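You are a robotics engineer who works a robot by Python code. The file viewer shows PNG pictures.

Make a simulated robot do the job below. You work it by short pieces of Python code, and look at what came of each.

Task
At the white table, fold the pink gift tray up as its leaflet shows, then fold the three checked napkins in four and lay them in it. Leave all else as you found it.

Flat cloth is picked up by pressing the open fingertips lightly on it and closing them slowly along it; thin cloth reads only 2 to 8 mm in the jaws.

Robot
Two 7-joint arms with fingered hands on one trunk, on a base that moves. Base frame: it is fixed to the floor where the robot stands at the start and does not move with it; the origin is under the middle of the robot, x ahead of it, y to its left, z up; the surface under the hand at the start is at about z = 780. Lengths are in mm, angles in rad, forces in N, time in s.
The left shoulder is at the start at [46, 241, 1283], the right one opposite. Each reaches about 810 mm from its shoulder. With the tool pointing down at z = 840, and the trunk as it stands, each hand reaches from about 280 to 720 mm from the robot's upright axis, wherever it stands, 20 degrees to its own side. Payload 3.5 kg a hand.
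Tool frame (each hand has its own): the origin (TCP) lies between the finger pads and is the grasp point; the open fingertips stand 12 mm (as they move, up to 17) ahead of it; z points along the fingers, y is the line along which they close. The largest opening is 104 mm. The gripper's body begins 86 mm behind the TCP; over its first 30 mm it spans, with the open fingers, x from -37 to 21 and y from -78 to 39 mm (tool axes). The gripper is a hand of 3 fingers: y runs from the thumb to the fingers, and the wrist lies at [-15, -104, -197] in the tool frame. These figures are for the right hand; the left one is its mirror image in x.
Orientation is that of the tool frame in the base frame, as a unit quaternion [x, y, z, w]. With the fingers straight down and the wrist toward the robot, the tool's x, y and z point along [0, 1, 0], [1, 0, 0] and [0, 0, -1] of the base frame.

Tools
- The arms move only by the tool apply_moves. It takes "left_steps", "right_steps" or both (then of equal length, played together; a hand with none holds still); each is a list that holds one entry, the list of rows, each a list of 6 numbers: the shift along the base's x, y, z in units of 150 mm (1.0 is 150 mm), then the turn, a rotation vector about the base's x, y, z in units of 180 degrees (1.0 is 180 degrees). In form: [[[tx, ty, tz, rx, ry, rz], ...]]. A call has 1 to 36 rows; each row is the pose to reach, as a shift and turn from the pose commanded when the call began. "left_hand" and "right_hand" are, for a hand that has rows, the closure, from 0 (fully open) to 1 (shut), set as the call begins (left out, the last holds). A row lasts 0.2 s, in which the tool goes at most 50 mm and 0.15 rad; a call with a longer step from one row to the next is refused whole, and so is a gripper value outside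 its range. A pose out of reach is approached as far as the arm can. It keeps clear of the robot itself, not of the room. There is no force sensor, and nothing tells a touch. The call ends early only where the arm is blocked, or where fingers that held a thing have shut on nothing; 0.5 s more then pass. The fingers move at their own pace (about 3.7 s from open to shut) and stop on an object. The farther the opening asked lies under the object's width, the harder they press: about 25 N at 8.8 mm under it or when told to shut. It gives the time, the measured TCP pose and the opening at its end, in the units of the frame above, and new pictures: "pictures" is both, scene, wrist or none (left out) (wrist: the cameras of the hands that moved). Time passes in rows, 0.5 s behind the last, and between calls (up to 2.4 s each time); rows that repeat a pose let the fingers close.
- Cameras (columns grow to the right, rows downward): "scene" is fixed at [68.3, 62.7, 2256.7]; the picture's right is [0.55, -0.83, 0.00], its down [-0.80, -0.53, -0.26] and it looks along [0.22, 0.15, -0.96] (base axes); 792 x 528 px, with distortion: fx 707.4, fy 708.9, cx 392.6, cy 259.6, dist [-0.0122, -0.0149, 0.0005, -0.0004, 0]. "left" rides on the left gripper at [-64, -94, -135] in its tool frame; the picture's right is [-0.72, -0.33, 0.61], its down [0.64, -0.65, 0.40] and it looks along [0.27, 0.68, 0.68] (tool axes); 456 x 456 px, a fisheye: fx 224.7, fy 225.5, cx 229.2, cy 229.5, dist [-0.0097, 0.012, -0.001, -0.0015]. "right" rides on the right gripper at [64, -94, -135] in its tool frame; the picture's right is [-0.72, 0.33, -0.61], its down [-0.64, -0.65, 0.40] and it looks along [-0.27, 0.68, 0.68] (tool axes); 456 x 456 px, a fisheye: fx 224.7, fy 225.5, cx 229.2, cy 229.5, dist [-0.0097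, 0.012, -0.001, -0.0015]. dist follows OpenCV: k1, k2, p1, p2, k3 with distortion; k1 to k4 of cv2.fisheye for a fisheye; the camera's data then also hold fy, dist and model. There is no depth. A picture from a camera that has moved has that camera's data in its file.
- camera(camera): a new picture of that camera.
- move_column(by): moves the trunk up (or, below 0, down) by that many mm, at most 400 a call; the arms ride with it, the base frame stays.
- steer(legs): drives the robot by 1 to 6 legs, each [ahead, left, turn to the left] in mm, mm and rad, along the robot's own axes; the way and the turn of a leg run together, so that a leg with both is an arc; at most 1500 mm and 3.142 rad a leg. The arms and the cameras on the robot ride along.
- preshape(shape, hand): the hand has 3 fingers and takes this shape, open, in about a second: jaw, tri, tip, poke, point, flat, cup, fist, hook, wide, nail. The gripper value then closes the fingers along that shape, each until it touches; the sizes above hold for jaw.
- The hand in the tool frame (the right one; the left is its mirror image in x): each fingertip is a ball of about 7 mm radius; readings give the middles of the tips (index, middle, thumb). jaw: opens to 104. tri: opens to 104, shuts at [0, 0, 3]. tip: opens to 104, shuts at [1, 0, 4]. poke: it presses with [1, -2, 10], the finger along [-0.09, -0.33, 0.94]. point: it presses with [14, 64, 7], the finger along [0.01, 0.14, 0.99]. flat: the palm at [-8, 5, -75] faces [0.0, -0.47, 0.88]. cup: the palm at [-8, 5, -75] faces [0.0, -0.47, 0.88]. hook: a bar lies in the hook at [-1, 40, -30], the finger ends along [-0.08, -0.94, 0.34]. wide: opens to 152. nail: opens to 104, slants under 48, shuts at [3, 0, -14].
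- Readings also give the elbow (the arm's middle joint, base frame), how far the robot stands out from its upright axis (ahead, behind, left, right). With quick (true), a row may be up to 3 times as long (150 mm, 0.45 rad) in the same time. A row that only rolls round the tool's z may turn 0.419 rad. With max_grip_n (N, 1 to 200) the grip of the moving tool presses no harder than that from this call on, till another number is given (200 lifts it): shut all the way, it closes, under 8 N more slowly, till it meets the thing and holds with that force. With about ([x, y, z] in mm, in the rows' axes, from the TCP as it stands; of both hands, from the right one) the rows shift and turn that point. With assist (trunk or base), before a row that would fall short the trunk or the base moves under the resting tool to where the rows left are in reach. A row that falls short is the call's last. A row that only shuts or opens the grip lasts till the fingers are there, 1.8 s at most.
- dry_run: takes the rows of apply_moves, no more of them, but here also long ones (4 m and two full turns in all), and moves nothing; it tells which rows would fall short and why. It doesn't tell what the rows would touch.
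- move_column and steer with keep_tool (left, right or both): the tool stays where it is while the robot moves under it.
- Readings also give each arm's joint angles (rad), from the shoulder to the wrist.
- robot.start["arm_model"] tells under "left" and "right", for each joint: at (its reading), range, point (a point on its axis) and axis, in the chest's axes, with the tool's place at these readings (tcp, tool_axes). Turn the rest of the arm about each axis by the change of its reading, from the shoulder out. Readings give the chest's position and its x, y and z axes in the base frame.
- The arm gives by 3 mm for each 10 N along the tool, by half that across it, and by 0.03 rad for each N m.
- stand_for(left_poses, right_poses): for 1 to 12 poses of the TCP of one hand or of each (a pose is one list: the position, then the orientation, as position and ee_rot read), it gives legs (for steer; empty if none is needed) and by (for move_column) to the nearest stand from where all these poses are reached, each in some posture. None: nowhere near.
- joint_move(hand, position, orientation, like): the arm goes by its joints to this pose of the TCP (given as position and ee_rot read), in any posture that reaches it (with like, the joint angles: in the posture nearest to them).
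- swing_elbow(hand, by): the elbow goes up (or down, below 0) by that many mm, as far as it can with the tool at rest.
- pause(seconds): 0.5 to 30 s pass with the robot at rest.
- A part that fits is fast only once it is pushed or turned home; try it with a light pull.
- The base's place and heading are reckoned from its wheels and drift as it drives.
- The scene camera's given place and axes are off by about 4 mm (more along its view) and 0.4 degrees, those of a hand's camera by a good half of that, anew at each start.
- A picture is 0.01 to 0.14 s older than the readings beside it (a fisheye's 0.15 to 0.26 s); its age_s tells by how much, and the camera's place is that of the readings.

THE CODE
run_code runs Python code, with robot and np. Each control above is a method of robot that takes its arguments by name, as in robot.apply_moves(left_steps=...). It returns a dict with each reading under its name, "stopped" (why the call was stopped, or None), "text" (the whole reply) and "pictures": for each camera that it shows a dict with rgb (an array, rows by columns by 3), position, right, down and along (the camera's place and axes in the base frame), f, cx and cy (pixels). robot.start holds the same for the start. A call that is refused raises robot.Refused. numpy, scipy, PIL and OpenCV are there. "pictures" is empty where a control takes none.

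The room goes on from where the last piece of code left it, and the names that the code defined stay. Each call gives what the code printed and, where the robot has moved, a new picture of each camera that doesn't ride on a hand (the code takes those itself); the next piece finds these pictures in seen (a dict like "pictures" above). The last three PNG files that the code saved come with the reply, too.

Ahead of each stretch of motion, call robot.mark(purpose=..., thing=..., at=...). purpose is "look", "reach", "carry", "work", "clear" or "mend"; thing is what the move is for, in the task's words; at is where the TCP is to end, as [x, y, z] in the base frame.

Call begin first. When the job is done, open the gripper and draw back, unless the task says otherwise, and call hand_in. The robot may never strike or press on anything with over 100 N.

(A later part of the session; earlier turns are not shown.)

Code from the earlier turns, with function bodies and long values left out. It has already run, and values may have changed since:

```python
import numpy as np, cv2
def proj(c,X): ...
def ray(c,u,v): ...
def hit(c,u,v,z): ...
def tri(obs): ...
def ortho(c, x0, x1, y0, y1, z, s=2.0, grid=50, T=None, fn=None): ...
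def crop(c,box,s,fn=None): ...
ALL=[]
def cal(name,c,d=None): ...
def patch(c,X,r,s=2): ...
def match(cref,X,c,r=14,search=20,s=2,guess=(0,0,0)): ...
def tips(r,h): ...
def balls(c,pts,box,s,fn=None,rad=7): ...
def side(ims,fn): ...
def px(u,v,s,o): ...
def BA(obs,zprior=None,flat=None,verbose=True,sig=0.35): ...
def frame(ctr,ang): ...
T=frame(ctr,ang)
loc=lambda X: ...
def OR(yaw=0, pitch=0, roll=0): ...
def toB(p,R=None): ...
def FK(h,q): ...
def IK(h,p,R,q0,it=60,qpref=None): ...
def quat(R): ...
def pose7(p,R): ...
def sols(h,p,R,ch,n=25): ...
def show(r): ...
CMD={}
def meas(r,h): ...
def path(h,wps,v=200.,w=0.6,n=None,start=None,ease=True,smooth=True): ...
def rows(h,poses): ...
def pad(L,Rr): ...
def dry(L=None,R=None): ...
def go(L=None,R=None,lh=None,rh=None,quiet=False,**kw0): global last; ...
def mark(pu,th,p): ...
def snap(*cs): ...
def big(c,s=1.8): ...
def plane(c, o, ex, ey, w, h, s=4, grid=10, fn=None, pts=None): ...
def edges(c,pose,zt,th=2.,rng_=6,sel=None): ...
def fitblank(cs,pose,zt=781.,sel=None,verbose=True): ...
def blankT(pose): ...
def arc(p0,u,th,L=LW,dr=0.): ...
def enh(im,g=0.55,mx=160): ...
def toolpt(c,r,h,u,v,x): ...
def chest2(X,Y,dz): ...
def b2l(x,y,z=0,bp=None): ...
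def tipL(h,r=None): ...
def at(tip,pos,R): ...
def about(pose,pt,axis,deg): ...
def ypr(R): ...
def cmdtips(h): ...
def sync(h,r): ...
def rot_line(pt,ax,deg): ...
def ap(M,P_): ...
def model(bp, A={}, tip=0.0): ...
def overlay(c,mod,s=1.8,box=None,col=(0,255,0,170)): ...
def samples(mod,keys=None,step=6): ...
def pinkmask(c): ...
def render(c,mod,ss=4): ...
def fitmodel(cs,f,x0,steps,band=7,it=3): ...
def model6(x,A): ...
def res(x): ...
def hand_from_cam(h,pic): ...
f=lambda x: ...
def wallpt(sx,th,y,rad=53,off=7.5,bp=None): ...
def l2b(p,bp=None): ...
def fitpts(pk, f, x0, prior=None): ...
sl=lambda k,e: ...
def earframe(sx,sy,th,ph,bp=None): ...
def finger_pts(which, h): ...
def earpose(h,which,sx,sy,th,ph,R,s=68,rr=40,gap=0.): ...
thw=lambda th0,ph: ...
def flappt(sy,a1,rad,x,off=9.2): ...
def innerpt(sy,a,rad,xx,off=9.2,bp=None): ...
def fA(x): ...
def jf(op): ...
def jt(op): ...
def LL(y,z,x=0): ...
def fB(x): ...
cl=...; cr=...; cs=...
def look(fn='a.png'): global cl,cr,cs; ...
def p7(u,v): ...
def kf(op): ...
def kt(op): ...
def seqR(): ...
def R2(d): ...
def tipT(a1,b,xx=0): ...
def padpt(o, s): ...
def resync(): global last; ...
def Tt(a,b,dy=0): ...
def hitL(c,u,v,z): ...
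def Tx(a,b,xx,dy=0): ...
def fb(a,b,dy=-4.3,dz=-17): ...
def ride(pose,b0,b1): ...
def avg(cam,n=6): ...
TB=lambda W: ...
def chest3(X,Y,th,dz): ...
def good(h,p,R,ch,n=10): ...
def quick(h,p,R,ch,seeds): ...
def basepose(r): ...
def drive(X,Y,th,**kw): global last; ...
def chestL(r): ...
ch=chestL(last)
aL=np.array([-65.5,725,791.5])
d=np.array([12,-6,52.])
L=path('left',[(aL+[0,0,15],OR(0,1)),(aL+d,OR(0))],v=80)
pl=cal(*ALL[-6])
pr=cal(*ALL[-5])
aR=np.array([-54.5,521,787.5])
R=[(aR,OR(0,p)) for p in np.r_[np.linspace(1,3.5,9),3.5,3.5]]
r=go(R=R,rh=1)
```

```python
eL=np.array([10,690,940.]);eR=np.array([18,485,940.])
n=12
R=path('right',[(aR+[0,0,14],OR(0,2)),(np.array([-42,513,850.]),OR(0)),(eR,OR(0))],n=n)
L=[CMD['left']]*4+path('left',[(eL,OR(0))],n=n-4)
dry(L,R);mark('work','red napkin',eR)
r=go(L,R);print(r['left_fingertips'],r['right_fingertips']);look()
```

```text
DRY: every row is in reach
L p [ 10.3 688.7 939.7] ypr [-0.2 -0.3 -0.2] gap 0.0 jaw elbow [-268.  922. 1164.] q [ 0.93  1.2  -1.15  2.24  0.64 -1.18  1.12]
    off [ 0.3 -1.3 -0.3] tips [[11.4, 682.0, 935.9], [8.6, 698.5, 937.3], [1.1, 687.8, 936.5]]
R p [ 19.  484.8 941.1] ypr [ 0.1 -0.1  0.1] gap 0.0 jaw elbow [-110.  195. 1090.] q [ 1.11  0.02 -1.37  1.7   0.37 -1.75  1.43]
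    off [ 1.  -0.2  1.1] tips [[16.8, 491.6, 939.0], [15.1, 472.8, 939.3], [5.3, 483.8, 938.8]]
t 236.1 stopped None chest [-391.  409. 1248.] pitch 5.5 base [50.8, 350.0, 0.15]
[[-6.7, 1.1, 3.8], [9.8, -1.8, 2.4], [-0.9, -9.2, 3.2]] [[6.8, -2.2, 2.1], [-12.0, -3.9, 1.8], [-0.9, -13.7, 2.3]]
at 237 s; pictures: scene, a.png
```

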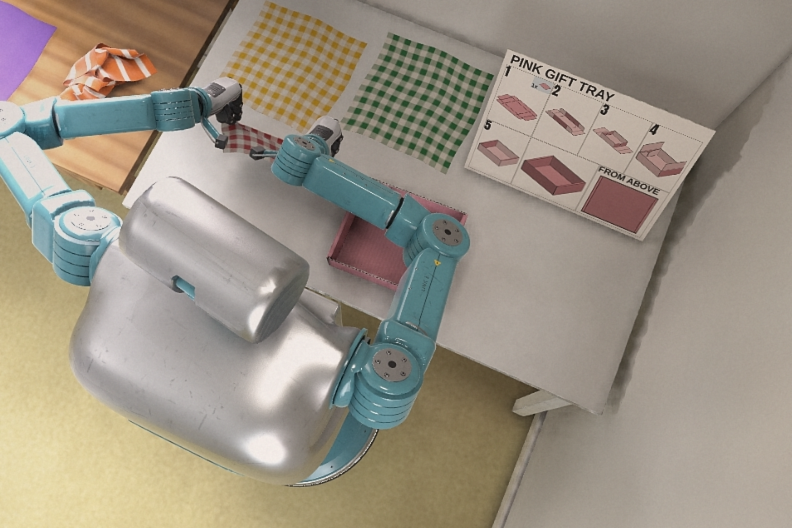

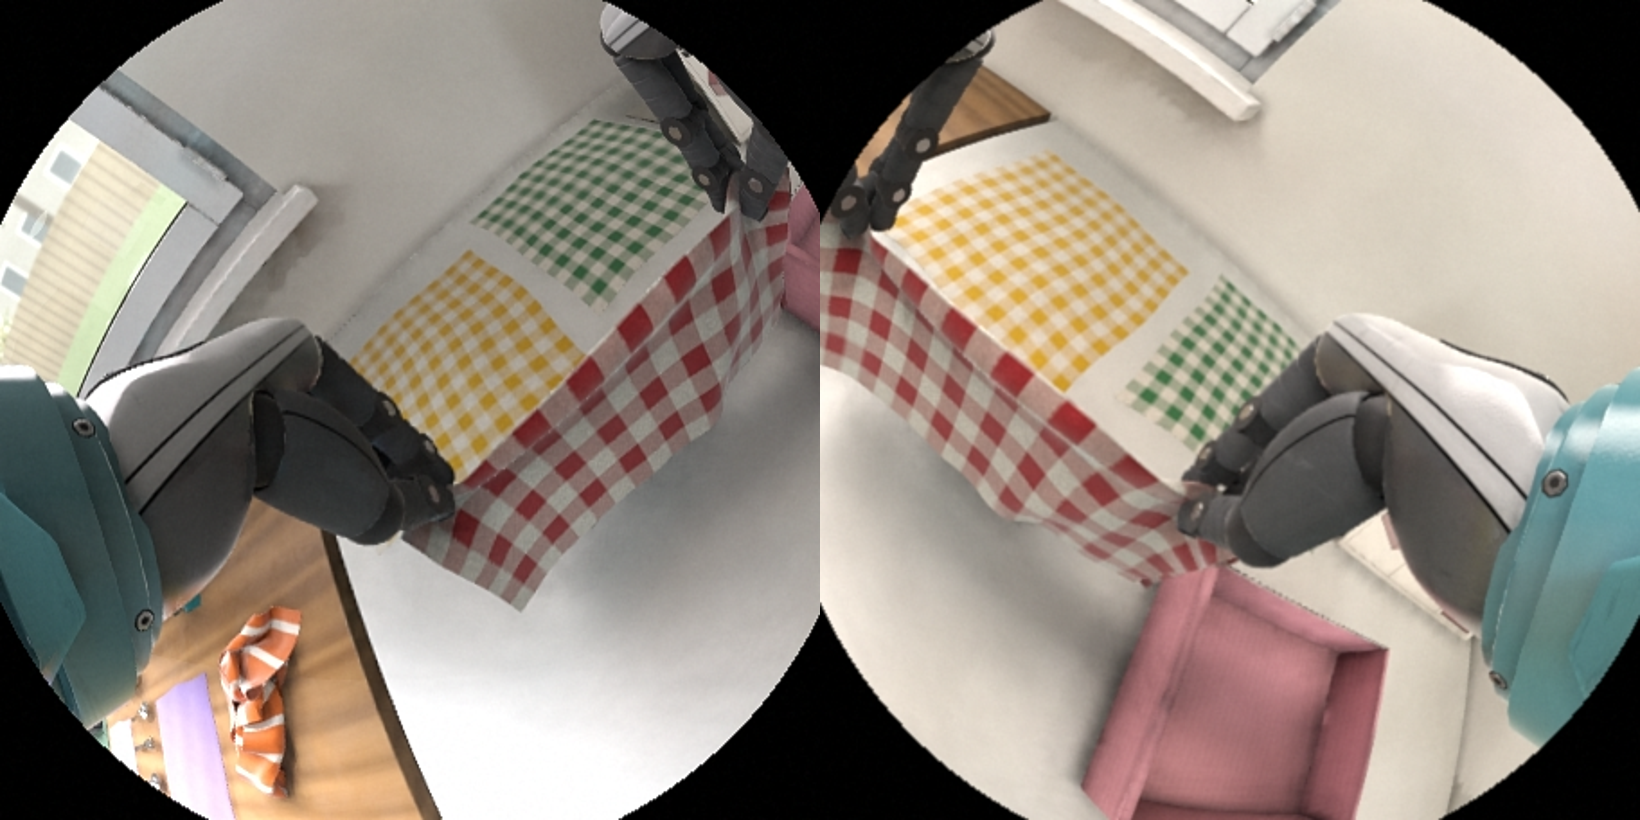

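```python
wp=[(-62,936),(-76,922),(-52,900),(10,838),(52,802),(60,798)]
L=path('left',[(np.array([x-4,690,z]),OR(0)) for x,z in wp],v=130)
R=path('right',[(np.array([x+4,485,z]),OR(0)) for x,z in wp],n=len(L))
if dry(L,R):
    mark('work','red napkin',R[-1][0])
    r=go(L,R);look()
    side([ortho(cl,-150,130,430,760,782,s=2.4,grid=25,T=T),ortho(cr,-150,130,430,760,782,s=2.4,grid=25,T=T)],'b.png')
```

```text
DRY: every row is in reach
L p [ 55.8 688.7 797.9] ypr [-0.2 -0.3 -0.2] gap 0.0 jaw elbow [-239.  880. 1100.] q [ 0.8   0.95 -1.29  1.76  0.39 -0.87  1.14]
    off [-0.2 -1.3 -0.1] tips [[57.7, 681.6, 794.3], [54.0, 698.5, 795.5], [46.6, 687.8, 794.7]]
R p [ 65.2 484.9 799.3] ypr [ 0.1 -0.2 -0.2] gap 0.0 jaw elbow [-135.  215. 1057.] q [ 0.98 -0.05 -1.51  1.2   0.25 -1.28  1.44]
    off [ 1.2 -0.1  1.3] tips [[63.0, 491.7, 797.2], [61.3, 472.9, 797.5], [51.5, 484.0, 797.0]]
t 239.6 stopped None chest [-391.  409. 1248.] pitch 5.5 base [50.8, 350.0, 0.15]
at 240 s; pictures: scene, a.png, b.png
```

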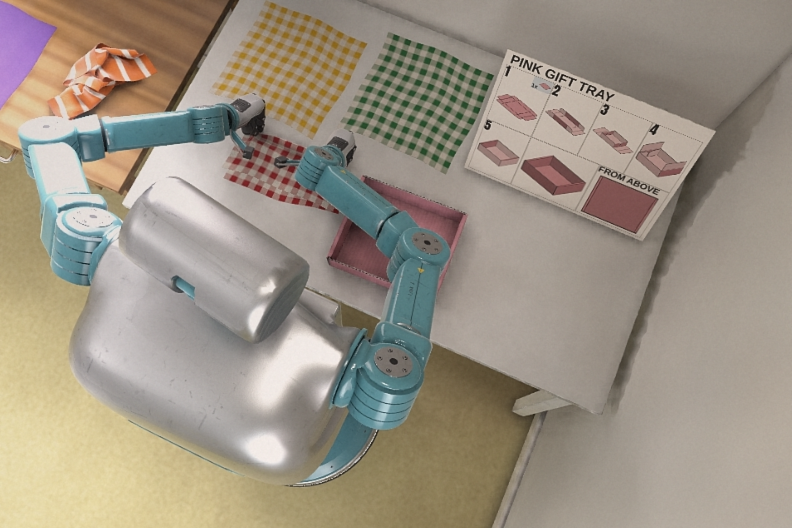

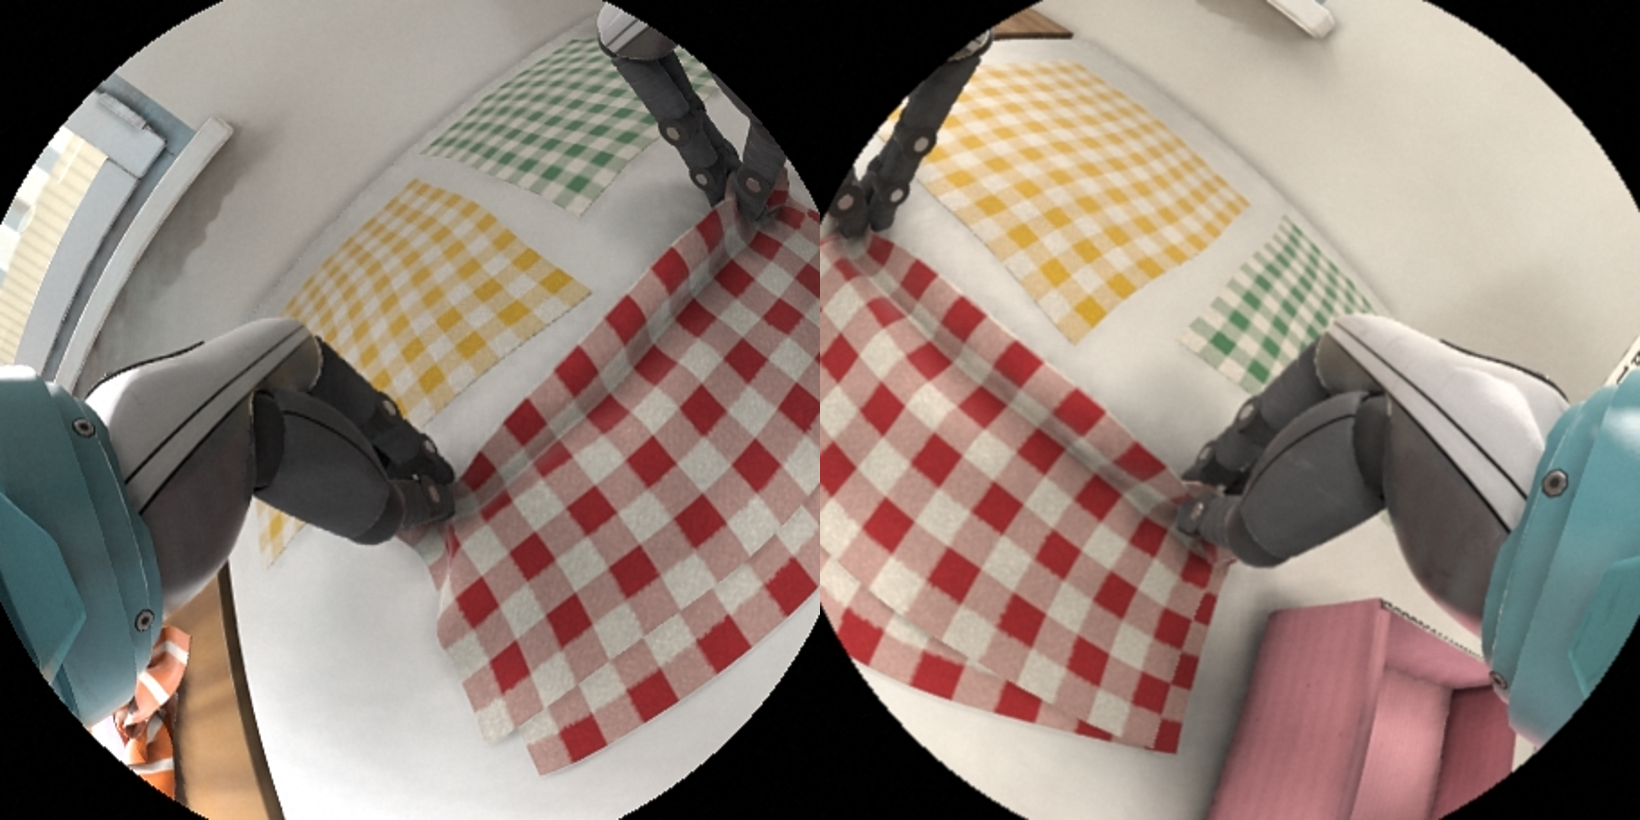

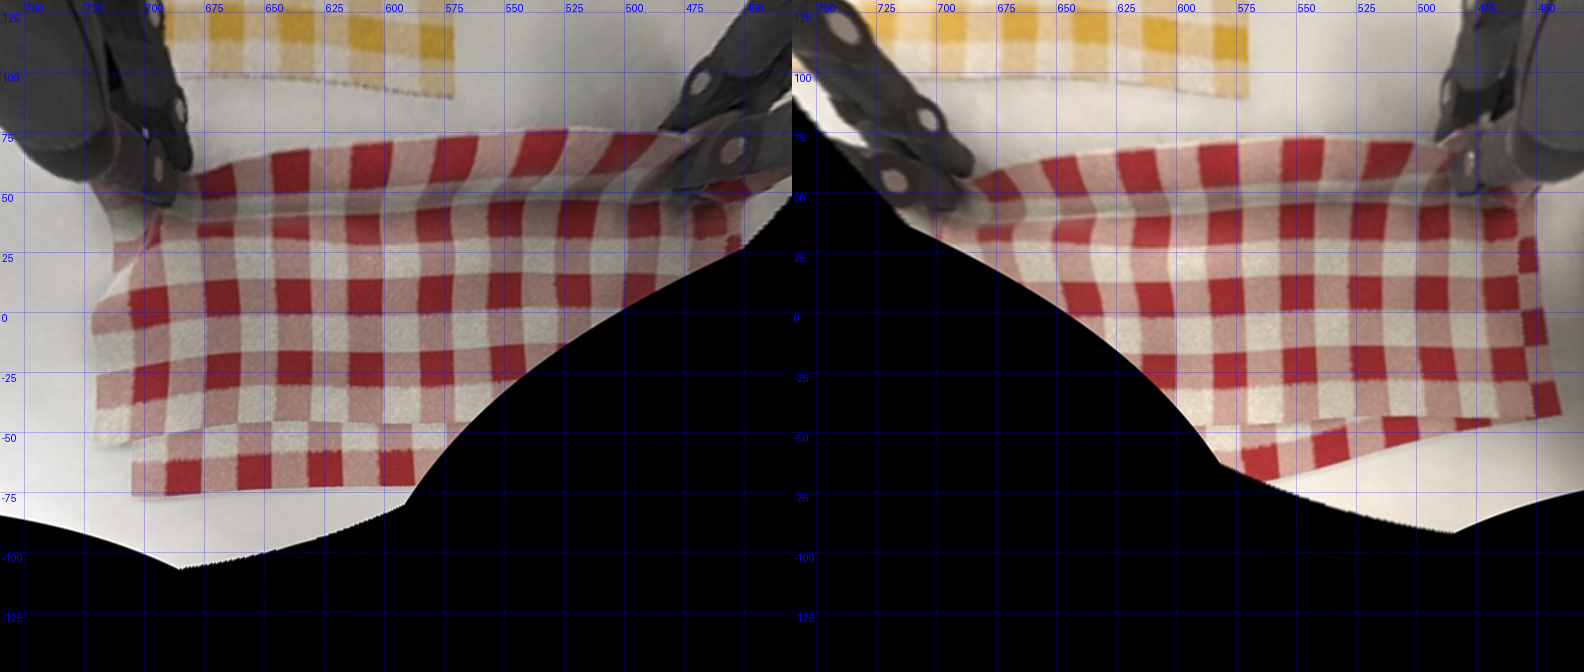

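```python
pl_,pr_=CMD['left'][0],CMD['right'][0]
L=[CMD['left']]*2+path('left',[(pl_+[14,0,4],OR(0)),(pl_+[14,0,25],OR(0)),(pl_+[-10,0,50],OR(0))],v=100)
R=[CMD['right']]*2+path('right',[(pr_+[18,0,6],OR(0)),(pr_+[18,0,28],OR(0)),(pr_+[-10,0,50],OR(0))],n=len(L)-2)
dry(L,R);mark('clear','red napkin',R[-1][0])
r=go(L,R,lh=1-30/104,rh=1-30/104);look()
def two(x0=-150,x1=130,y0=430,y1=760,z=782,s=2.4,fn='b.png'):
    side([ortho(cl,x0,x1,y0,y1,z,s=s,grid=25,T=T),ortho(cr,x0,x1,y0,y1,z,s=s,grid=25,T=T)],fn)
two()
```

```text
DRY: every row is in reach
L p [ 45.9 689.2 847.2] ypr [-0.2 -0.2 -0.1] gap 31.4 jaw elbow [-245.  897. 1125.] q [ 0.88  1.04 -1.29  1.93  0.47 -0.98  1.14]
    off [-0.1 -0.8 -0.8] tips [[68.1, 683.1, 843.2], [68.4, 700.2, 843.4], [22.5, 688.7, 845.1]]
R p [ 55.  484.1 848.9] ypr [ 0.1 -0.2  0. ] gap 30.2 jaw elbow [-123.  200. 1071.] q [ 1.04 -0.   -1.48  1.4   0.3  -1.44  1.44]
    off [ 1.  -0.9  0.9] tips [[76.3, 490.3, 844.9], [77.6, 472.8, 844.9], [30.0, 483.8, 846.6]]
t 242.1 stopped None chest [-391.  409. 1248.] pitch 5.5 base [50.8, 350.0, 0.15]
at 242 s; pictures: scene, a.png, b.png
```

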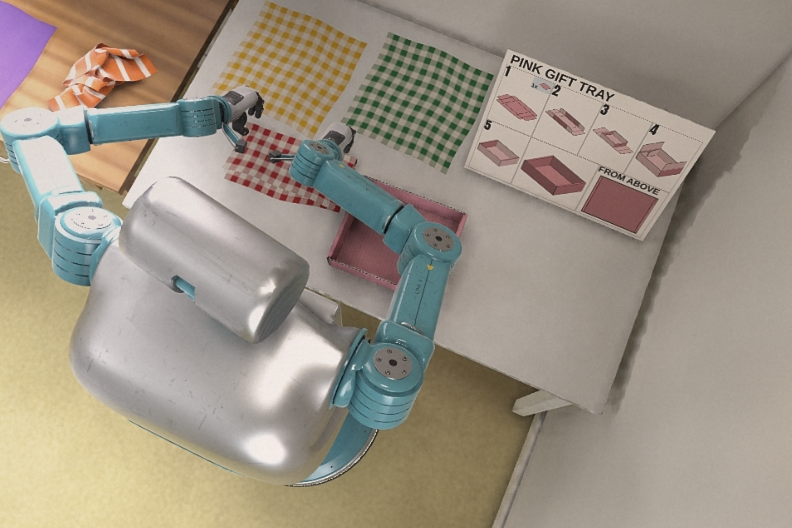

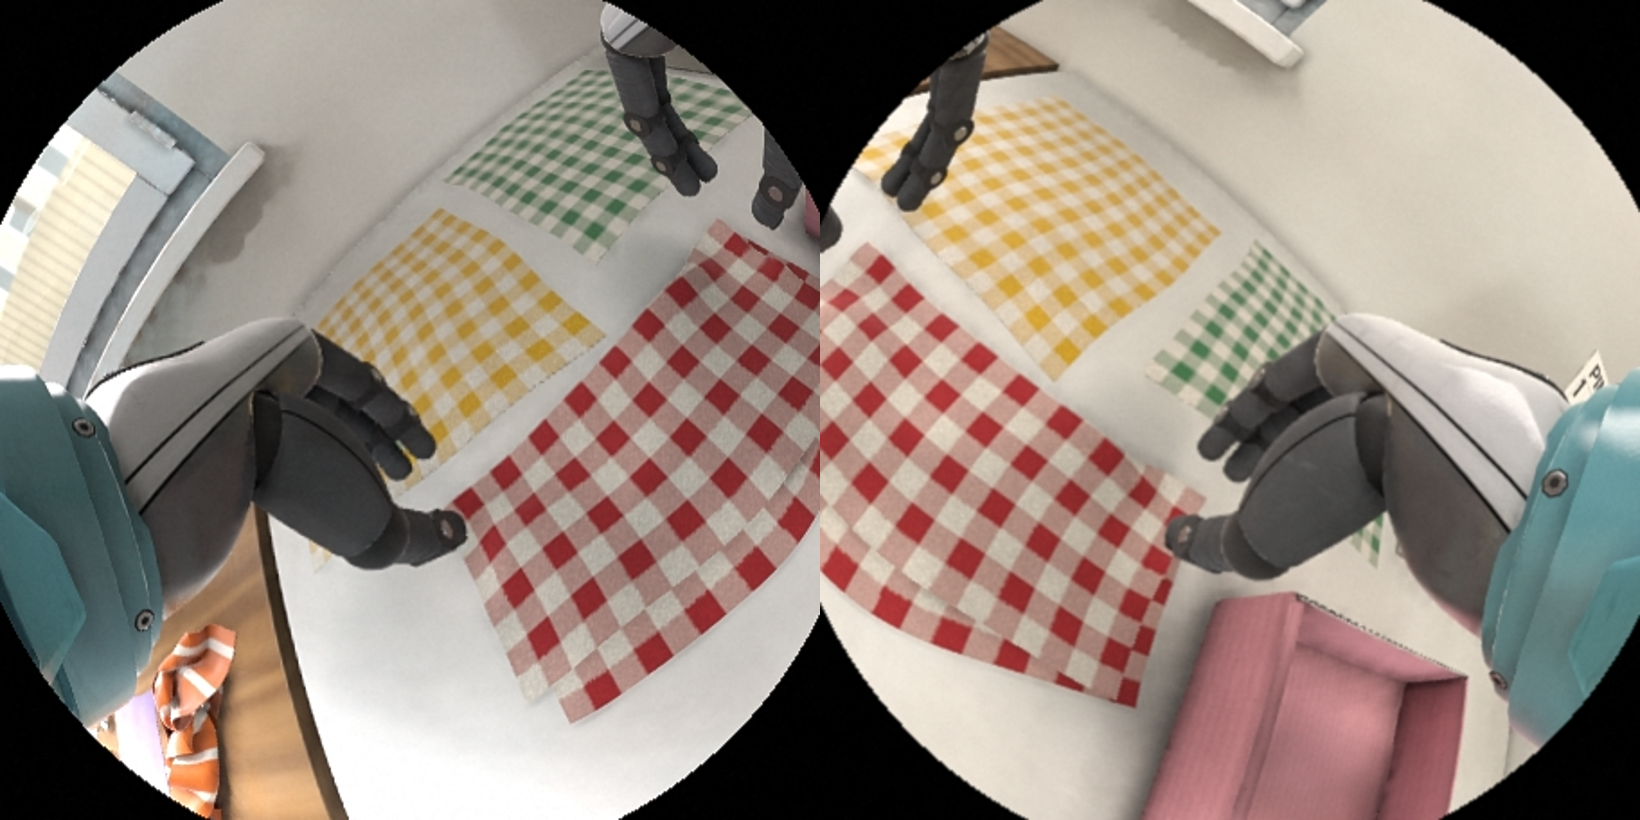

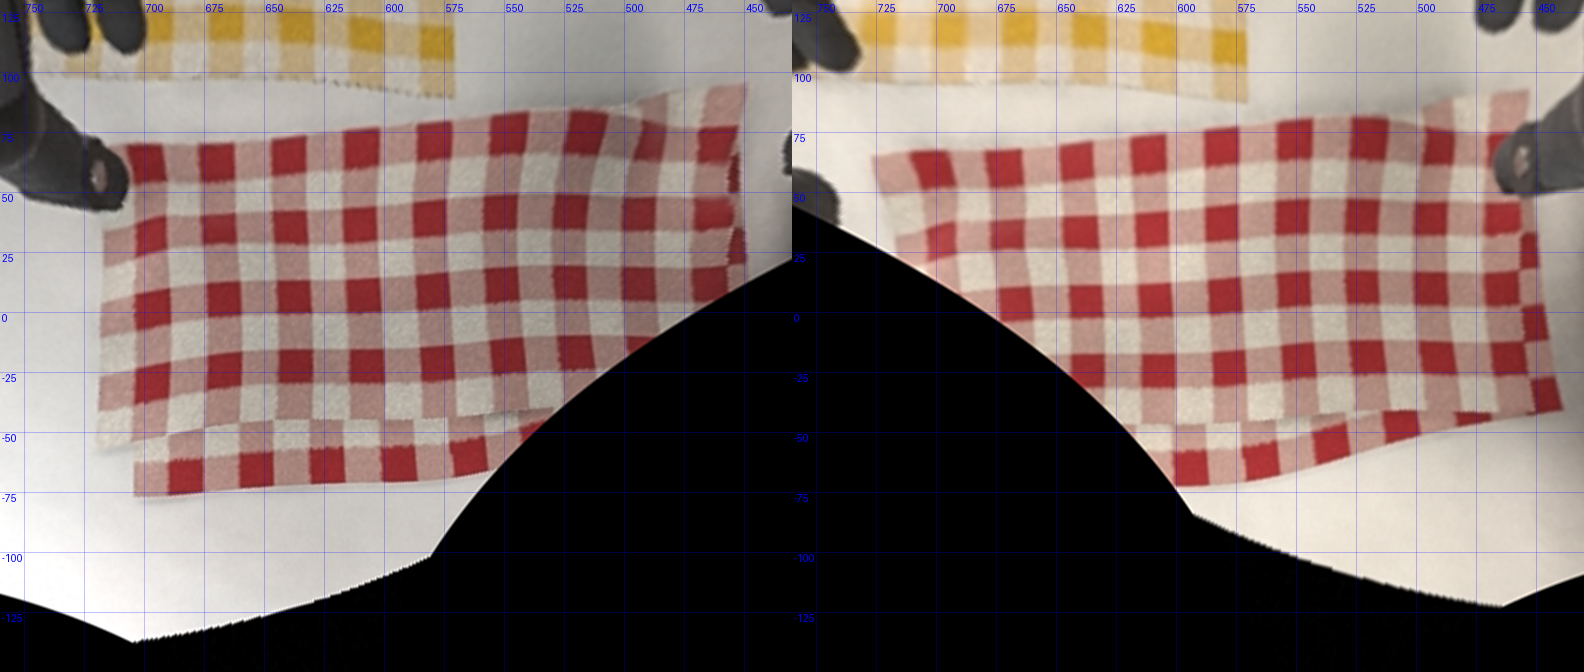

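```python
aL=np.array([-14,680,790.5]);aR=np.array([-4,500,790.5]);P=OR(0,2)
L=path('left',[(aL+[6,0,16],P),(aL+[0,0,5],P)],n=5)+[(aL,P)]*2+[(aL+np.array([-21,-13,0])*s,P) for s in (.2,.5,.8,1)]
R=path('right',[(aR+[6,0,16],P),(aR+[0,0,5],P)],n=5)+[(aR,P)]*2+[(aR+np.array([-8,-13,0])*s,P) for s in (.2,.5,.8,1)]
dry(L,R);mark('work','red napkin',R[-1][0])
r=go(L,R);look();two()
```

```text
DRY: every row is in reach
L p [-33.3 666.5 793. ] ypr [-0.3  1.9 -0.1] gap 30.9 jaw elbow [-283.  898. 1098.] q [ 0.61  1.05 -1.31  2.06  0.07 -1.    1.4 ]
    off [ 1.7 -0.5  2.5] tips [[-10.9, 660.4, 789.9], [-10.6, 677.5, 790.0], [-55.2, 667.0, 789.7]]
R p [-10.8 488.2 793. ] ypr [-0.   2.   0.1] gap 28.1 jaw elbow [-154.  199. 1035.] q [ 0.89  0.   -1.61  1.46  0.12 -1.46  1.6 ]
    off [1.2 1.2 2.5] tips [[10.7, 494.3, 789.9], [11.9, 476.8, 789.9], [-32.0, 489.0, 789.3]]
t 244.8 stopped None chest [-391.  409. 1248.] pitch 5.5 base [50.8, 350.0, 0.15]
at 245 s; pictures: scene, a.png, b.png
```

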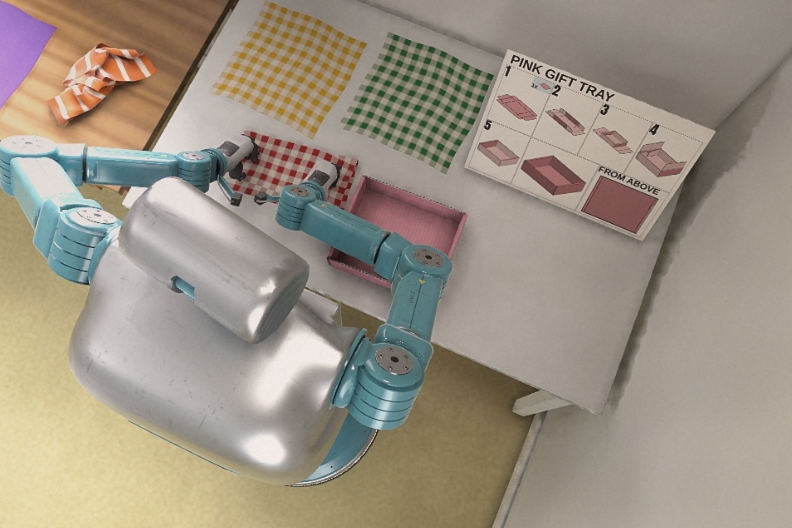

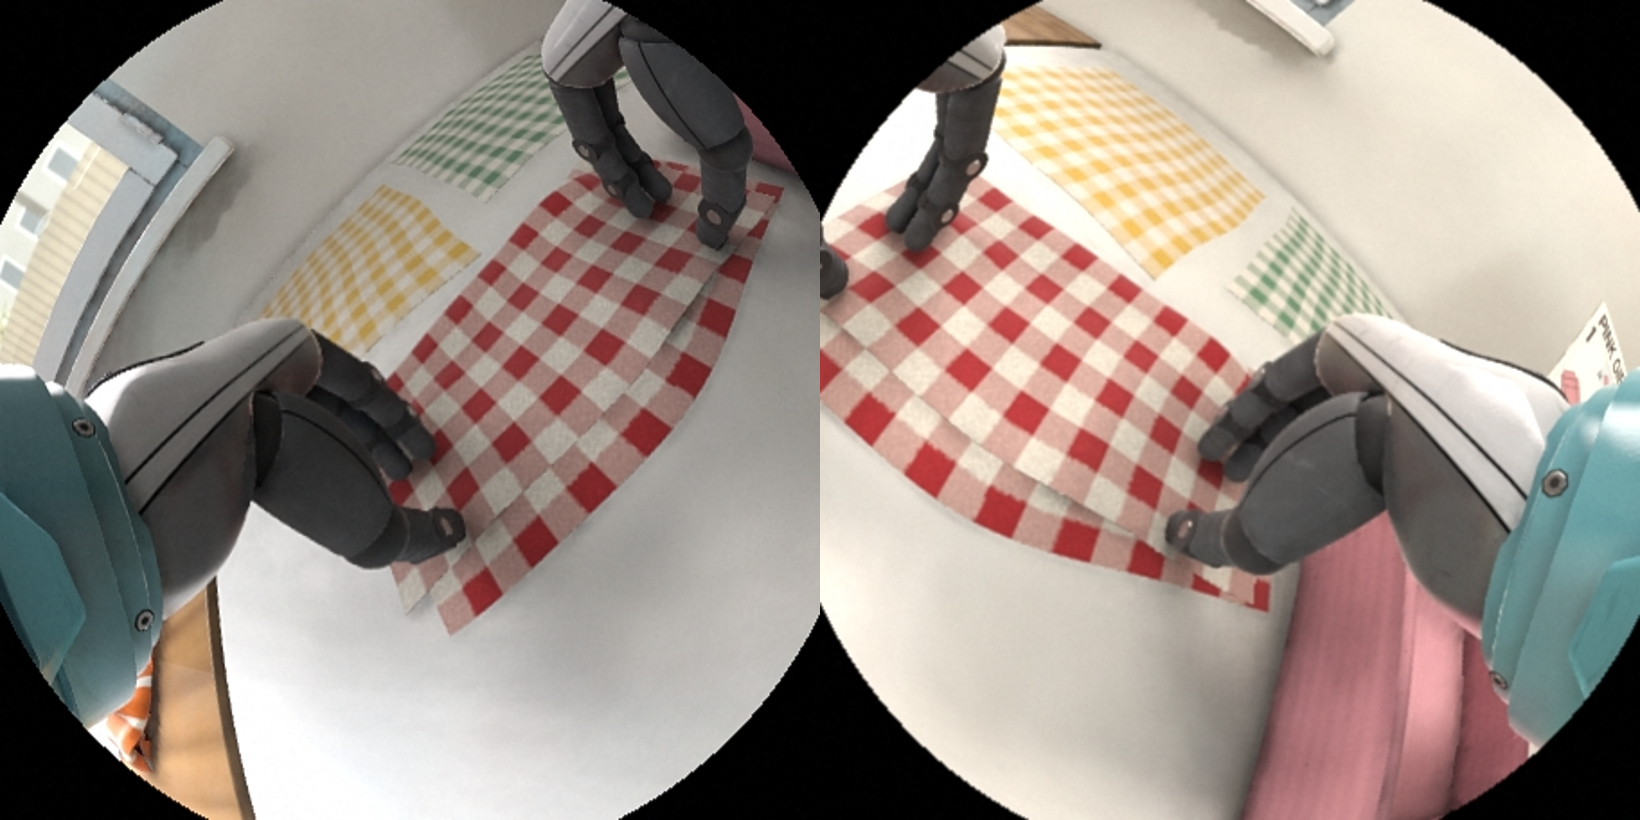

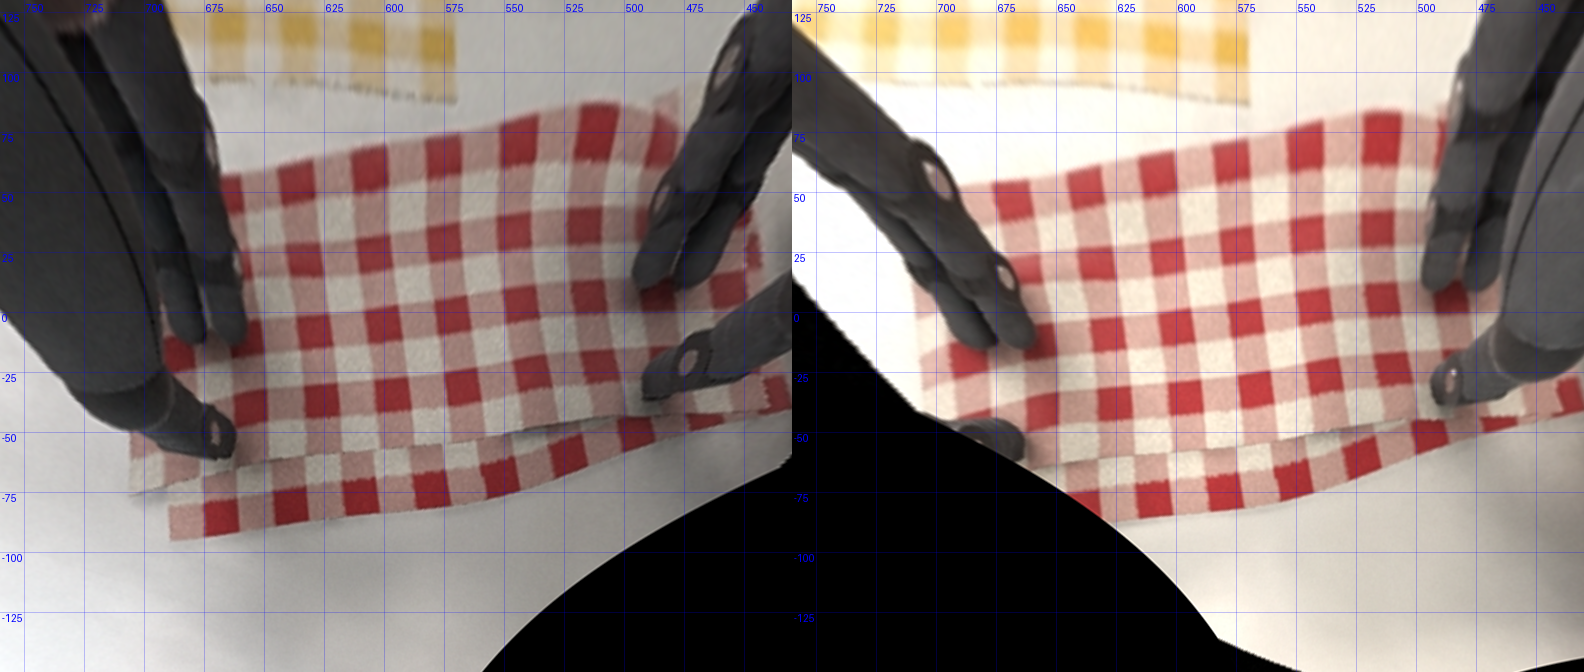

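```python
th=np.array([-0.4,-23.4,2.1]);P=OR(0,11)
c0_=np.array([-66,702.,786.3]);c1_=np.array([-88,697.,786.3])
p0=CMD['left'][0]
L=path('left',[(p0+[0,3,10],OR(0,4)),at(th,c0_+[0,-2,12],P),at(th,c0_+[0,0,4],P)],n=5)+[at(th,c0_,P)]*2+[at(th,c0_+(c1_-c0_)*s,P) for s in (.2,.5,.8,1)]
dry(L);mark('mend','red napkin',L[-1][0])
r=go(L);look();two()
```

```text
DRY: every row is in reach
L p [-63.3 696.  796.1] ypr [-0.4 11.1 -0.1] gap 31.4 jaw elbow [-323.  919. 1116.] q [ 0.44  1.18 -1.32  2.14 -0.34 -0.93  1.67]
    off [ 2.2 -1.4  3.3] tips [[-40.7, 689.9, 796.6], [-40.4, 707.0, 796.8], [-84.5, 696.8, 788.9]]
R p [-10.9 487.4 793.3] ypr [0.1 2.  0. ] gap 28.8 jaw elbow [-151.  199. 1037.] q [ 0.91  0.   -1.63  1.47  0.13 -1.47  1.62]
    off [1.1 0.4 2.8] tips [[10.6, 493.5, 790.1], [11.8, 476.0, 790.2], [-33.4, 487.6, 789.4]]
t 247.5 stopped None chest [-391.  409. 1248.] pitch 5.5 base [50.8, 350.0, 0.15]
at 248 s; pictures: scene, a.png, b.png
```

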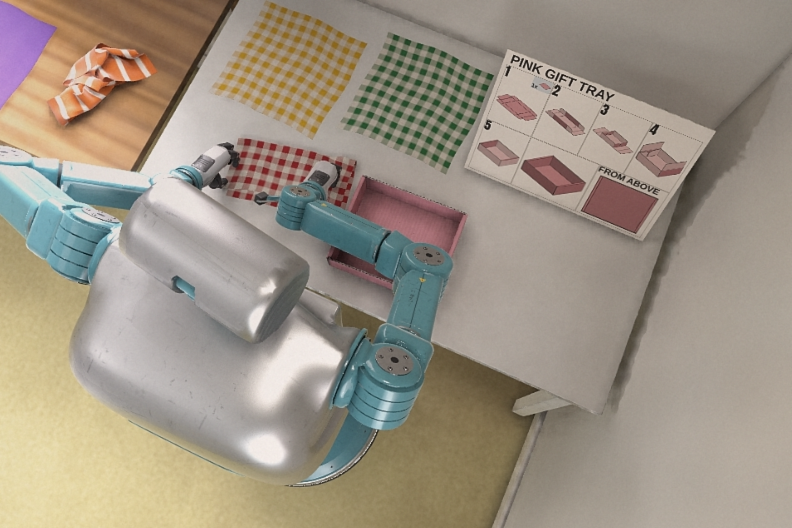

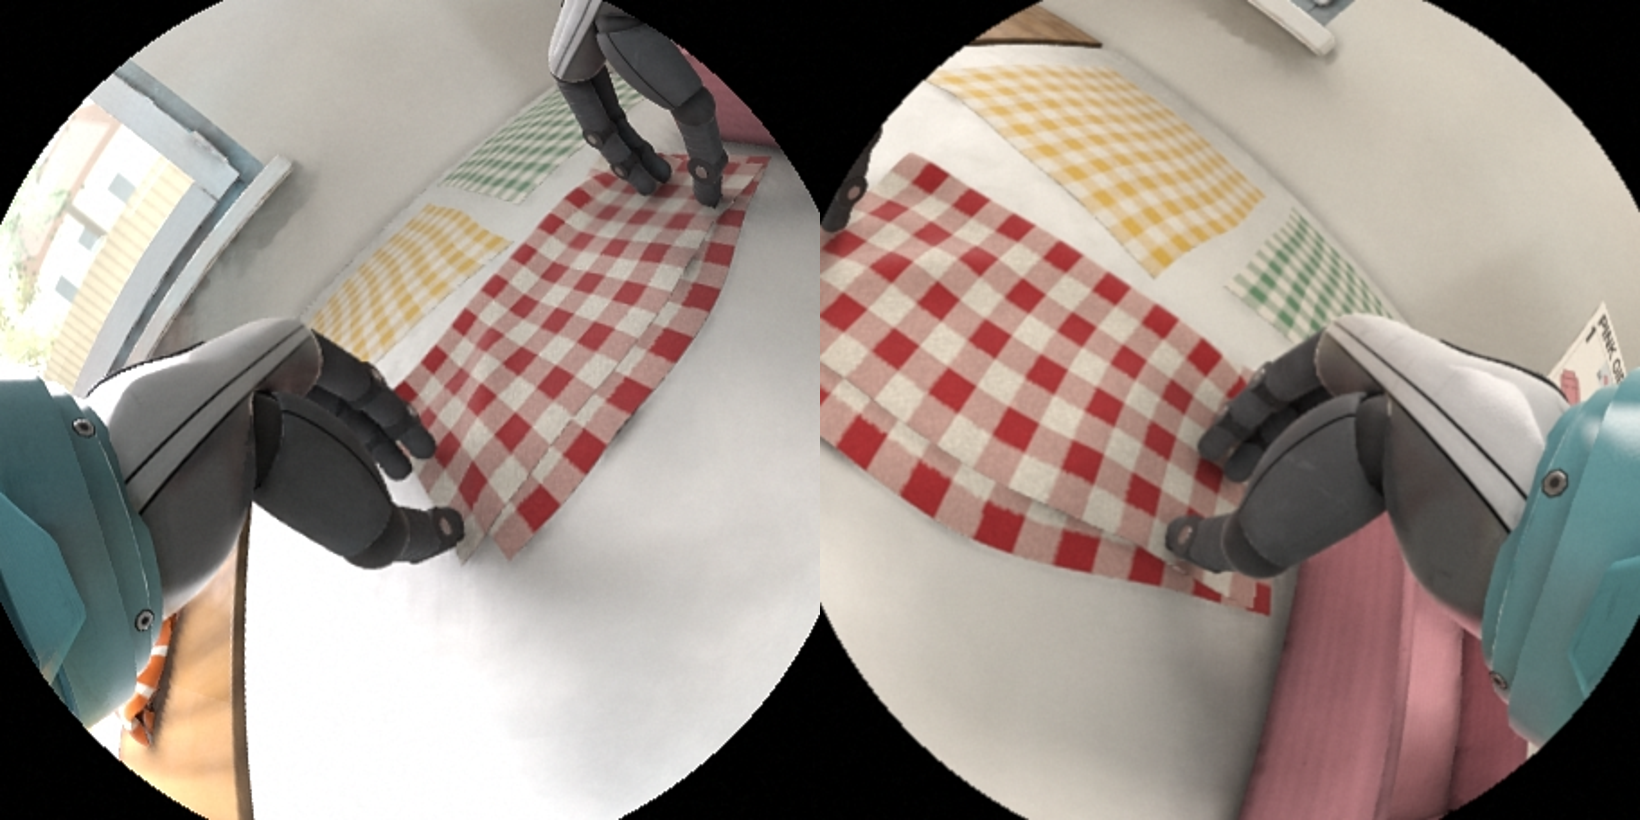

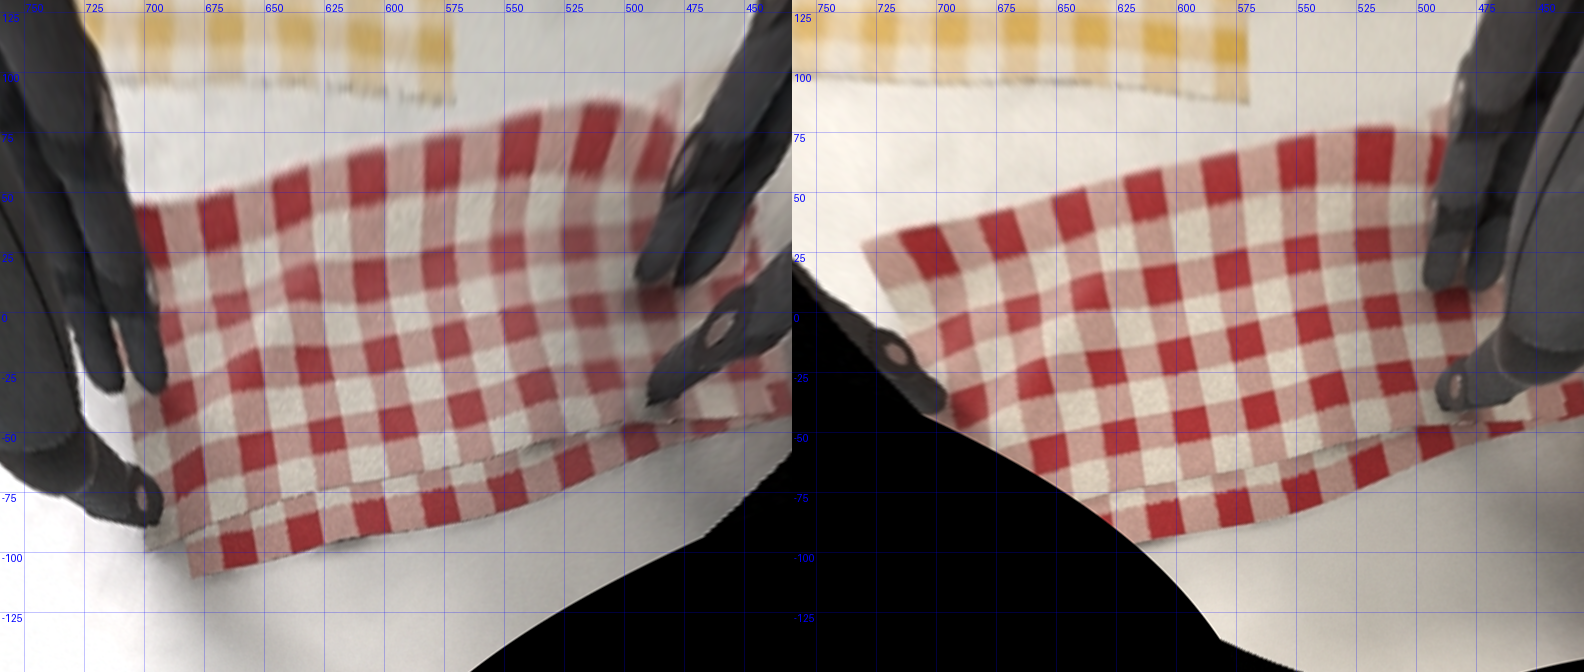

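```python
for h,p,R in [('left',(42,583,790),OR(-78)),('right',(-48,563,790),OR(102)),('right',(-48,563,790),OR(95)),('right',(-48,563,960),OR(98)),('left',(42,583,960),OR(-78)),('left',(-5,230,990),OR(-86)),('left',(-5,200,930),OR(-86)),('left',(-5,335,800),OR(-86)),('right',(-95,200,930),OR(94)),('right',(-95,335,800),OR(94)),('left',(-5,250,800),OR(-86))]:
    g=good(h,p,R,ch,15);print(h,p,None if g is None else (round(g[0],2),g[1].round(2),g[2].round(0)))
pl_,pr_=CMD['left'][0],CMD['right'][0]
hL=np.array([42,590,845.]);hR=np.array([-48,558,845.])
L=path('left',[(pl_+[0,0,18],OR(0,9)),(np.array([-25,690,845.]),OR(-22,4)),(np.array([30,645,852.]),OR(-58)),(hL,OR(-78))],v=200,w=0.7)
R=path('right',[(pr_+[0,0,18],OR(2,1)),(np.array([-25,495,845.]),OR(30)),(np.array([-42,520,852.]),OR(72)),(hR,OR(100))],v=200,w=0.7)
n=max(len(L),len(R));print(len(L),len(R))
L=path('left',[(pl_+[0,0,18],OR(0,9)),(np.array([-25,690,845.]),OR(-22,4)),(np.array([30,645,852.]),OR(-58)),(hL,OR(-78))],v=200,w=0.7,n=n)
ok=dry(L,R)
```

```text
left (42, 583, 790) (np.float64(1.07), array([ 0.79,  0.67, -1.05,  1.38,  1.49, -0.94, -1.  ]), array([-201.,  818., 1062.]))
right (-48, 563, 790) (np.float64(0.32), array([ 1.08, -0.08, -1.63,  1.05,  1.52, -0.77, -0.79]), array([-121.,  223., 1079.]))
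right (-48, 563, 790) (np.float64(0.36), array([ 1.08, -0.05, -1.66,  1.14,  1.38, -0.71, -0.56]), array([-120.,  213., 1078.]))
right (-48, 563, 960) (np.float64(0.42), array([ 1.61,  0.02, -1.8 ,  1.49,  1.73, -0.71, -0.32]), array([ -67.,  194., 1223.]))
left (42, 583, 960) (np.float64(0.78), array([ 1.38,  0.91, -1.47,  1.74,  1.77, -0.94, -0.69]), array([-174.,  871., 1189.]))
left (-5, 230, 990) (np.float64(0.33), array([ 1.59, -0.07, -1.67,  1.32,  1.61, -0.82, -0.15]), array([ -75.,  602., 1219.]))
left (-5, 200, 930) (np.float64(0.2), array([ 1.24, -0.21, -1.4 ,  1.11,  1.26, -0.98, -0.29]), array([-106.,  563., 1131.]))
left (-5, 335, 800) (np.float64(0.58), array([ 1.11,  0.18, -1.61,  1.3 ,  1.35, -0.7 , -0.47]), array([-118.,  677., 1084.]))
right (-95, 200, 930) (np.float64(0.36), array([ 1.54,  1.23, -1.86,  2.15,  1.84, -0.79, -0.96]), array([-242., -105., 1221.]))
right (-95, 335, 800) (np.float64(0.64), array([ 0.88,  0.73, -1.45,  1.87,  1.26, -0.79, -0.64]), array([-192.,   -9., 1075.]))
left (-5, 250, 800) (np.float64(0.29), array([ 1.05, -0.11, -1.52,  0.99,  1.29, -0.75, -0.52]), array([-130.,  589., 1076.]))
12 14
DRY: every row is in reach
at 248 s; pictures: scene
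```

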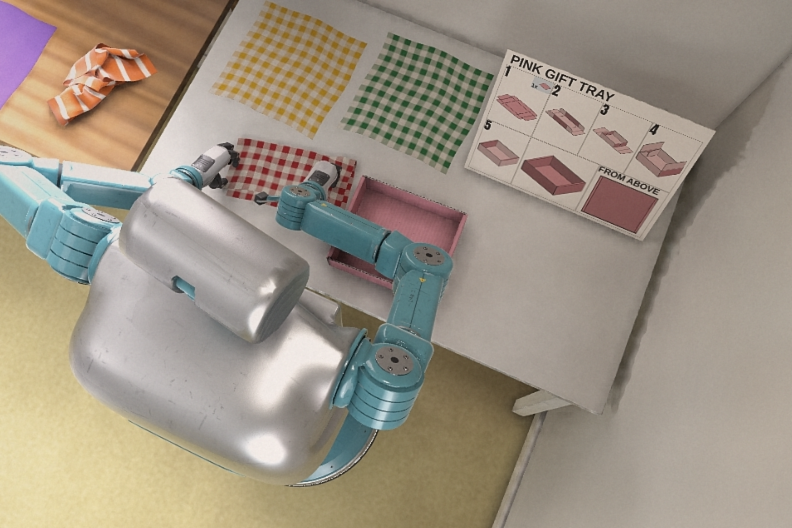

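```python
mark('reach','red napkin',hR)
r=go(L,R);look();two(-150,130,410,740)
ortho(cs,-150,130,410,740,782,s=2.4,grid=25,T=T,fn='c.png')
```

```text
L p [ 42.1 590.1 844.9] ypr [-78.2  -0.2   0. ] gap 30.2 jaw elbow [-170.  853. 1147.] q [ 1.23  0.82 -1.6   1.53  1.8  -0.74 -0.92]
    off [ 0.1  0.1 -0.1] tips [[40.7, 567.0, 840.9], [57.5, 570.3, 841.1], [37.6, 612.6, 842.0]]
R p [-47.3 557.7 846. ] ypr [99.9 -0.2  0. ] gap 29.3 jaw elbow [ -89.  204. 1134.] q [ 1.31 -0.02 -1.8   1.28  1.62 -0.69 -0.55]
    off [ 0.7 -0.3  1. ] tips [[-56.9, 577.7, 842.0], [-39.9, 581.9, 842.0], [-43.6, 535.3, 843.0]]
t 251.5 stopped None chest [-391.  409. 1247.] pitch 5.5 base [50.8, 350.0, 0.15]
at 252 s; pictures: scene, a.png, b.png, c.png
```

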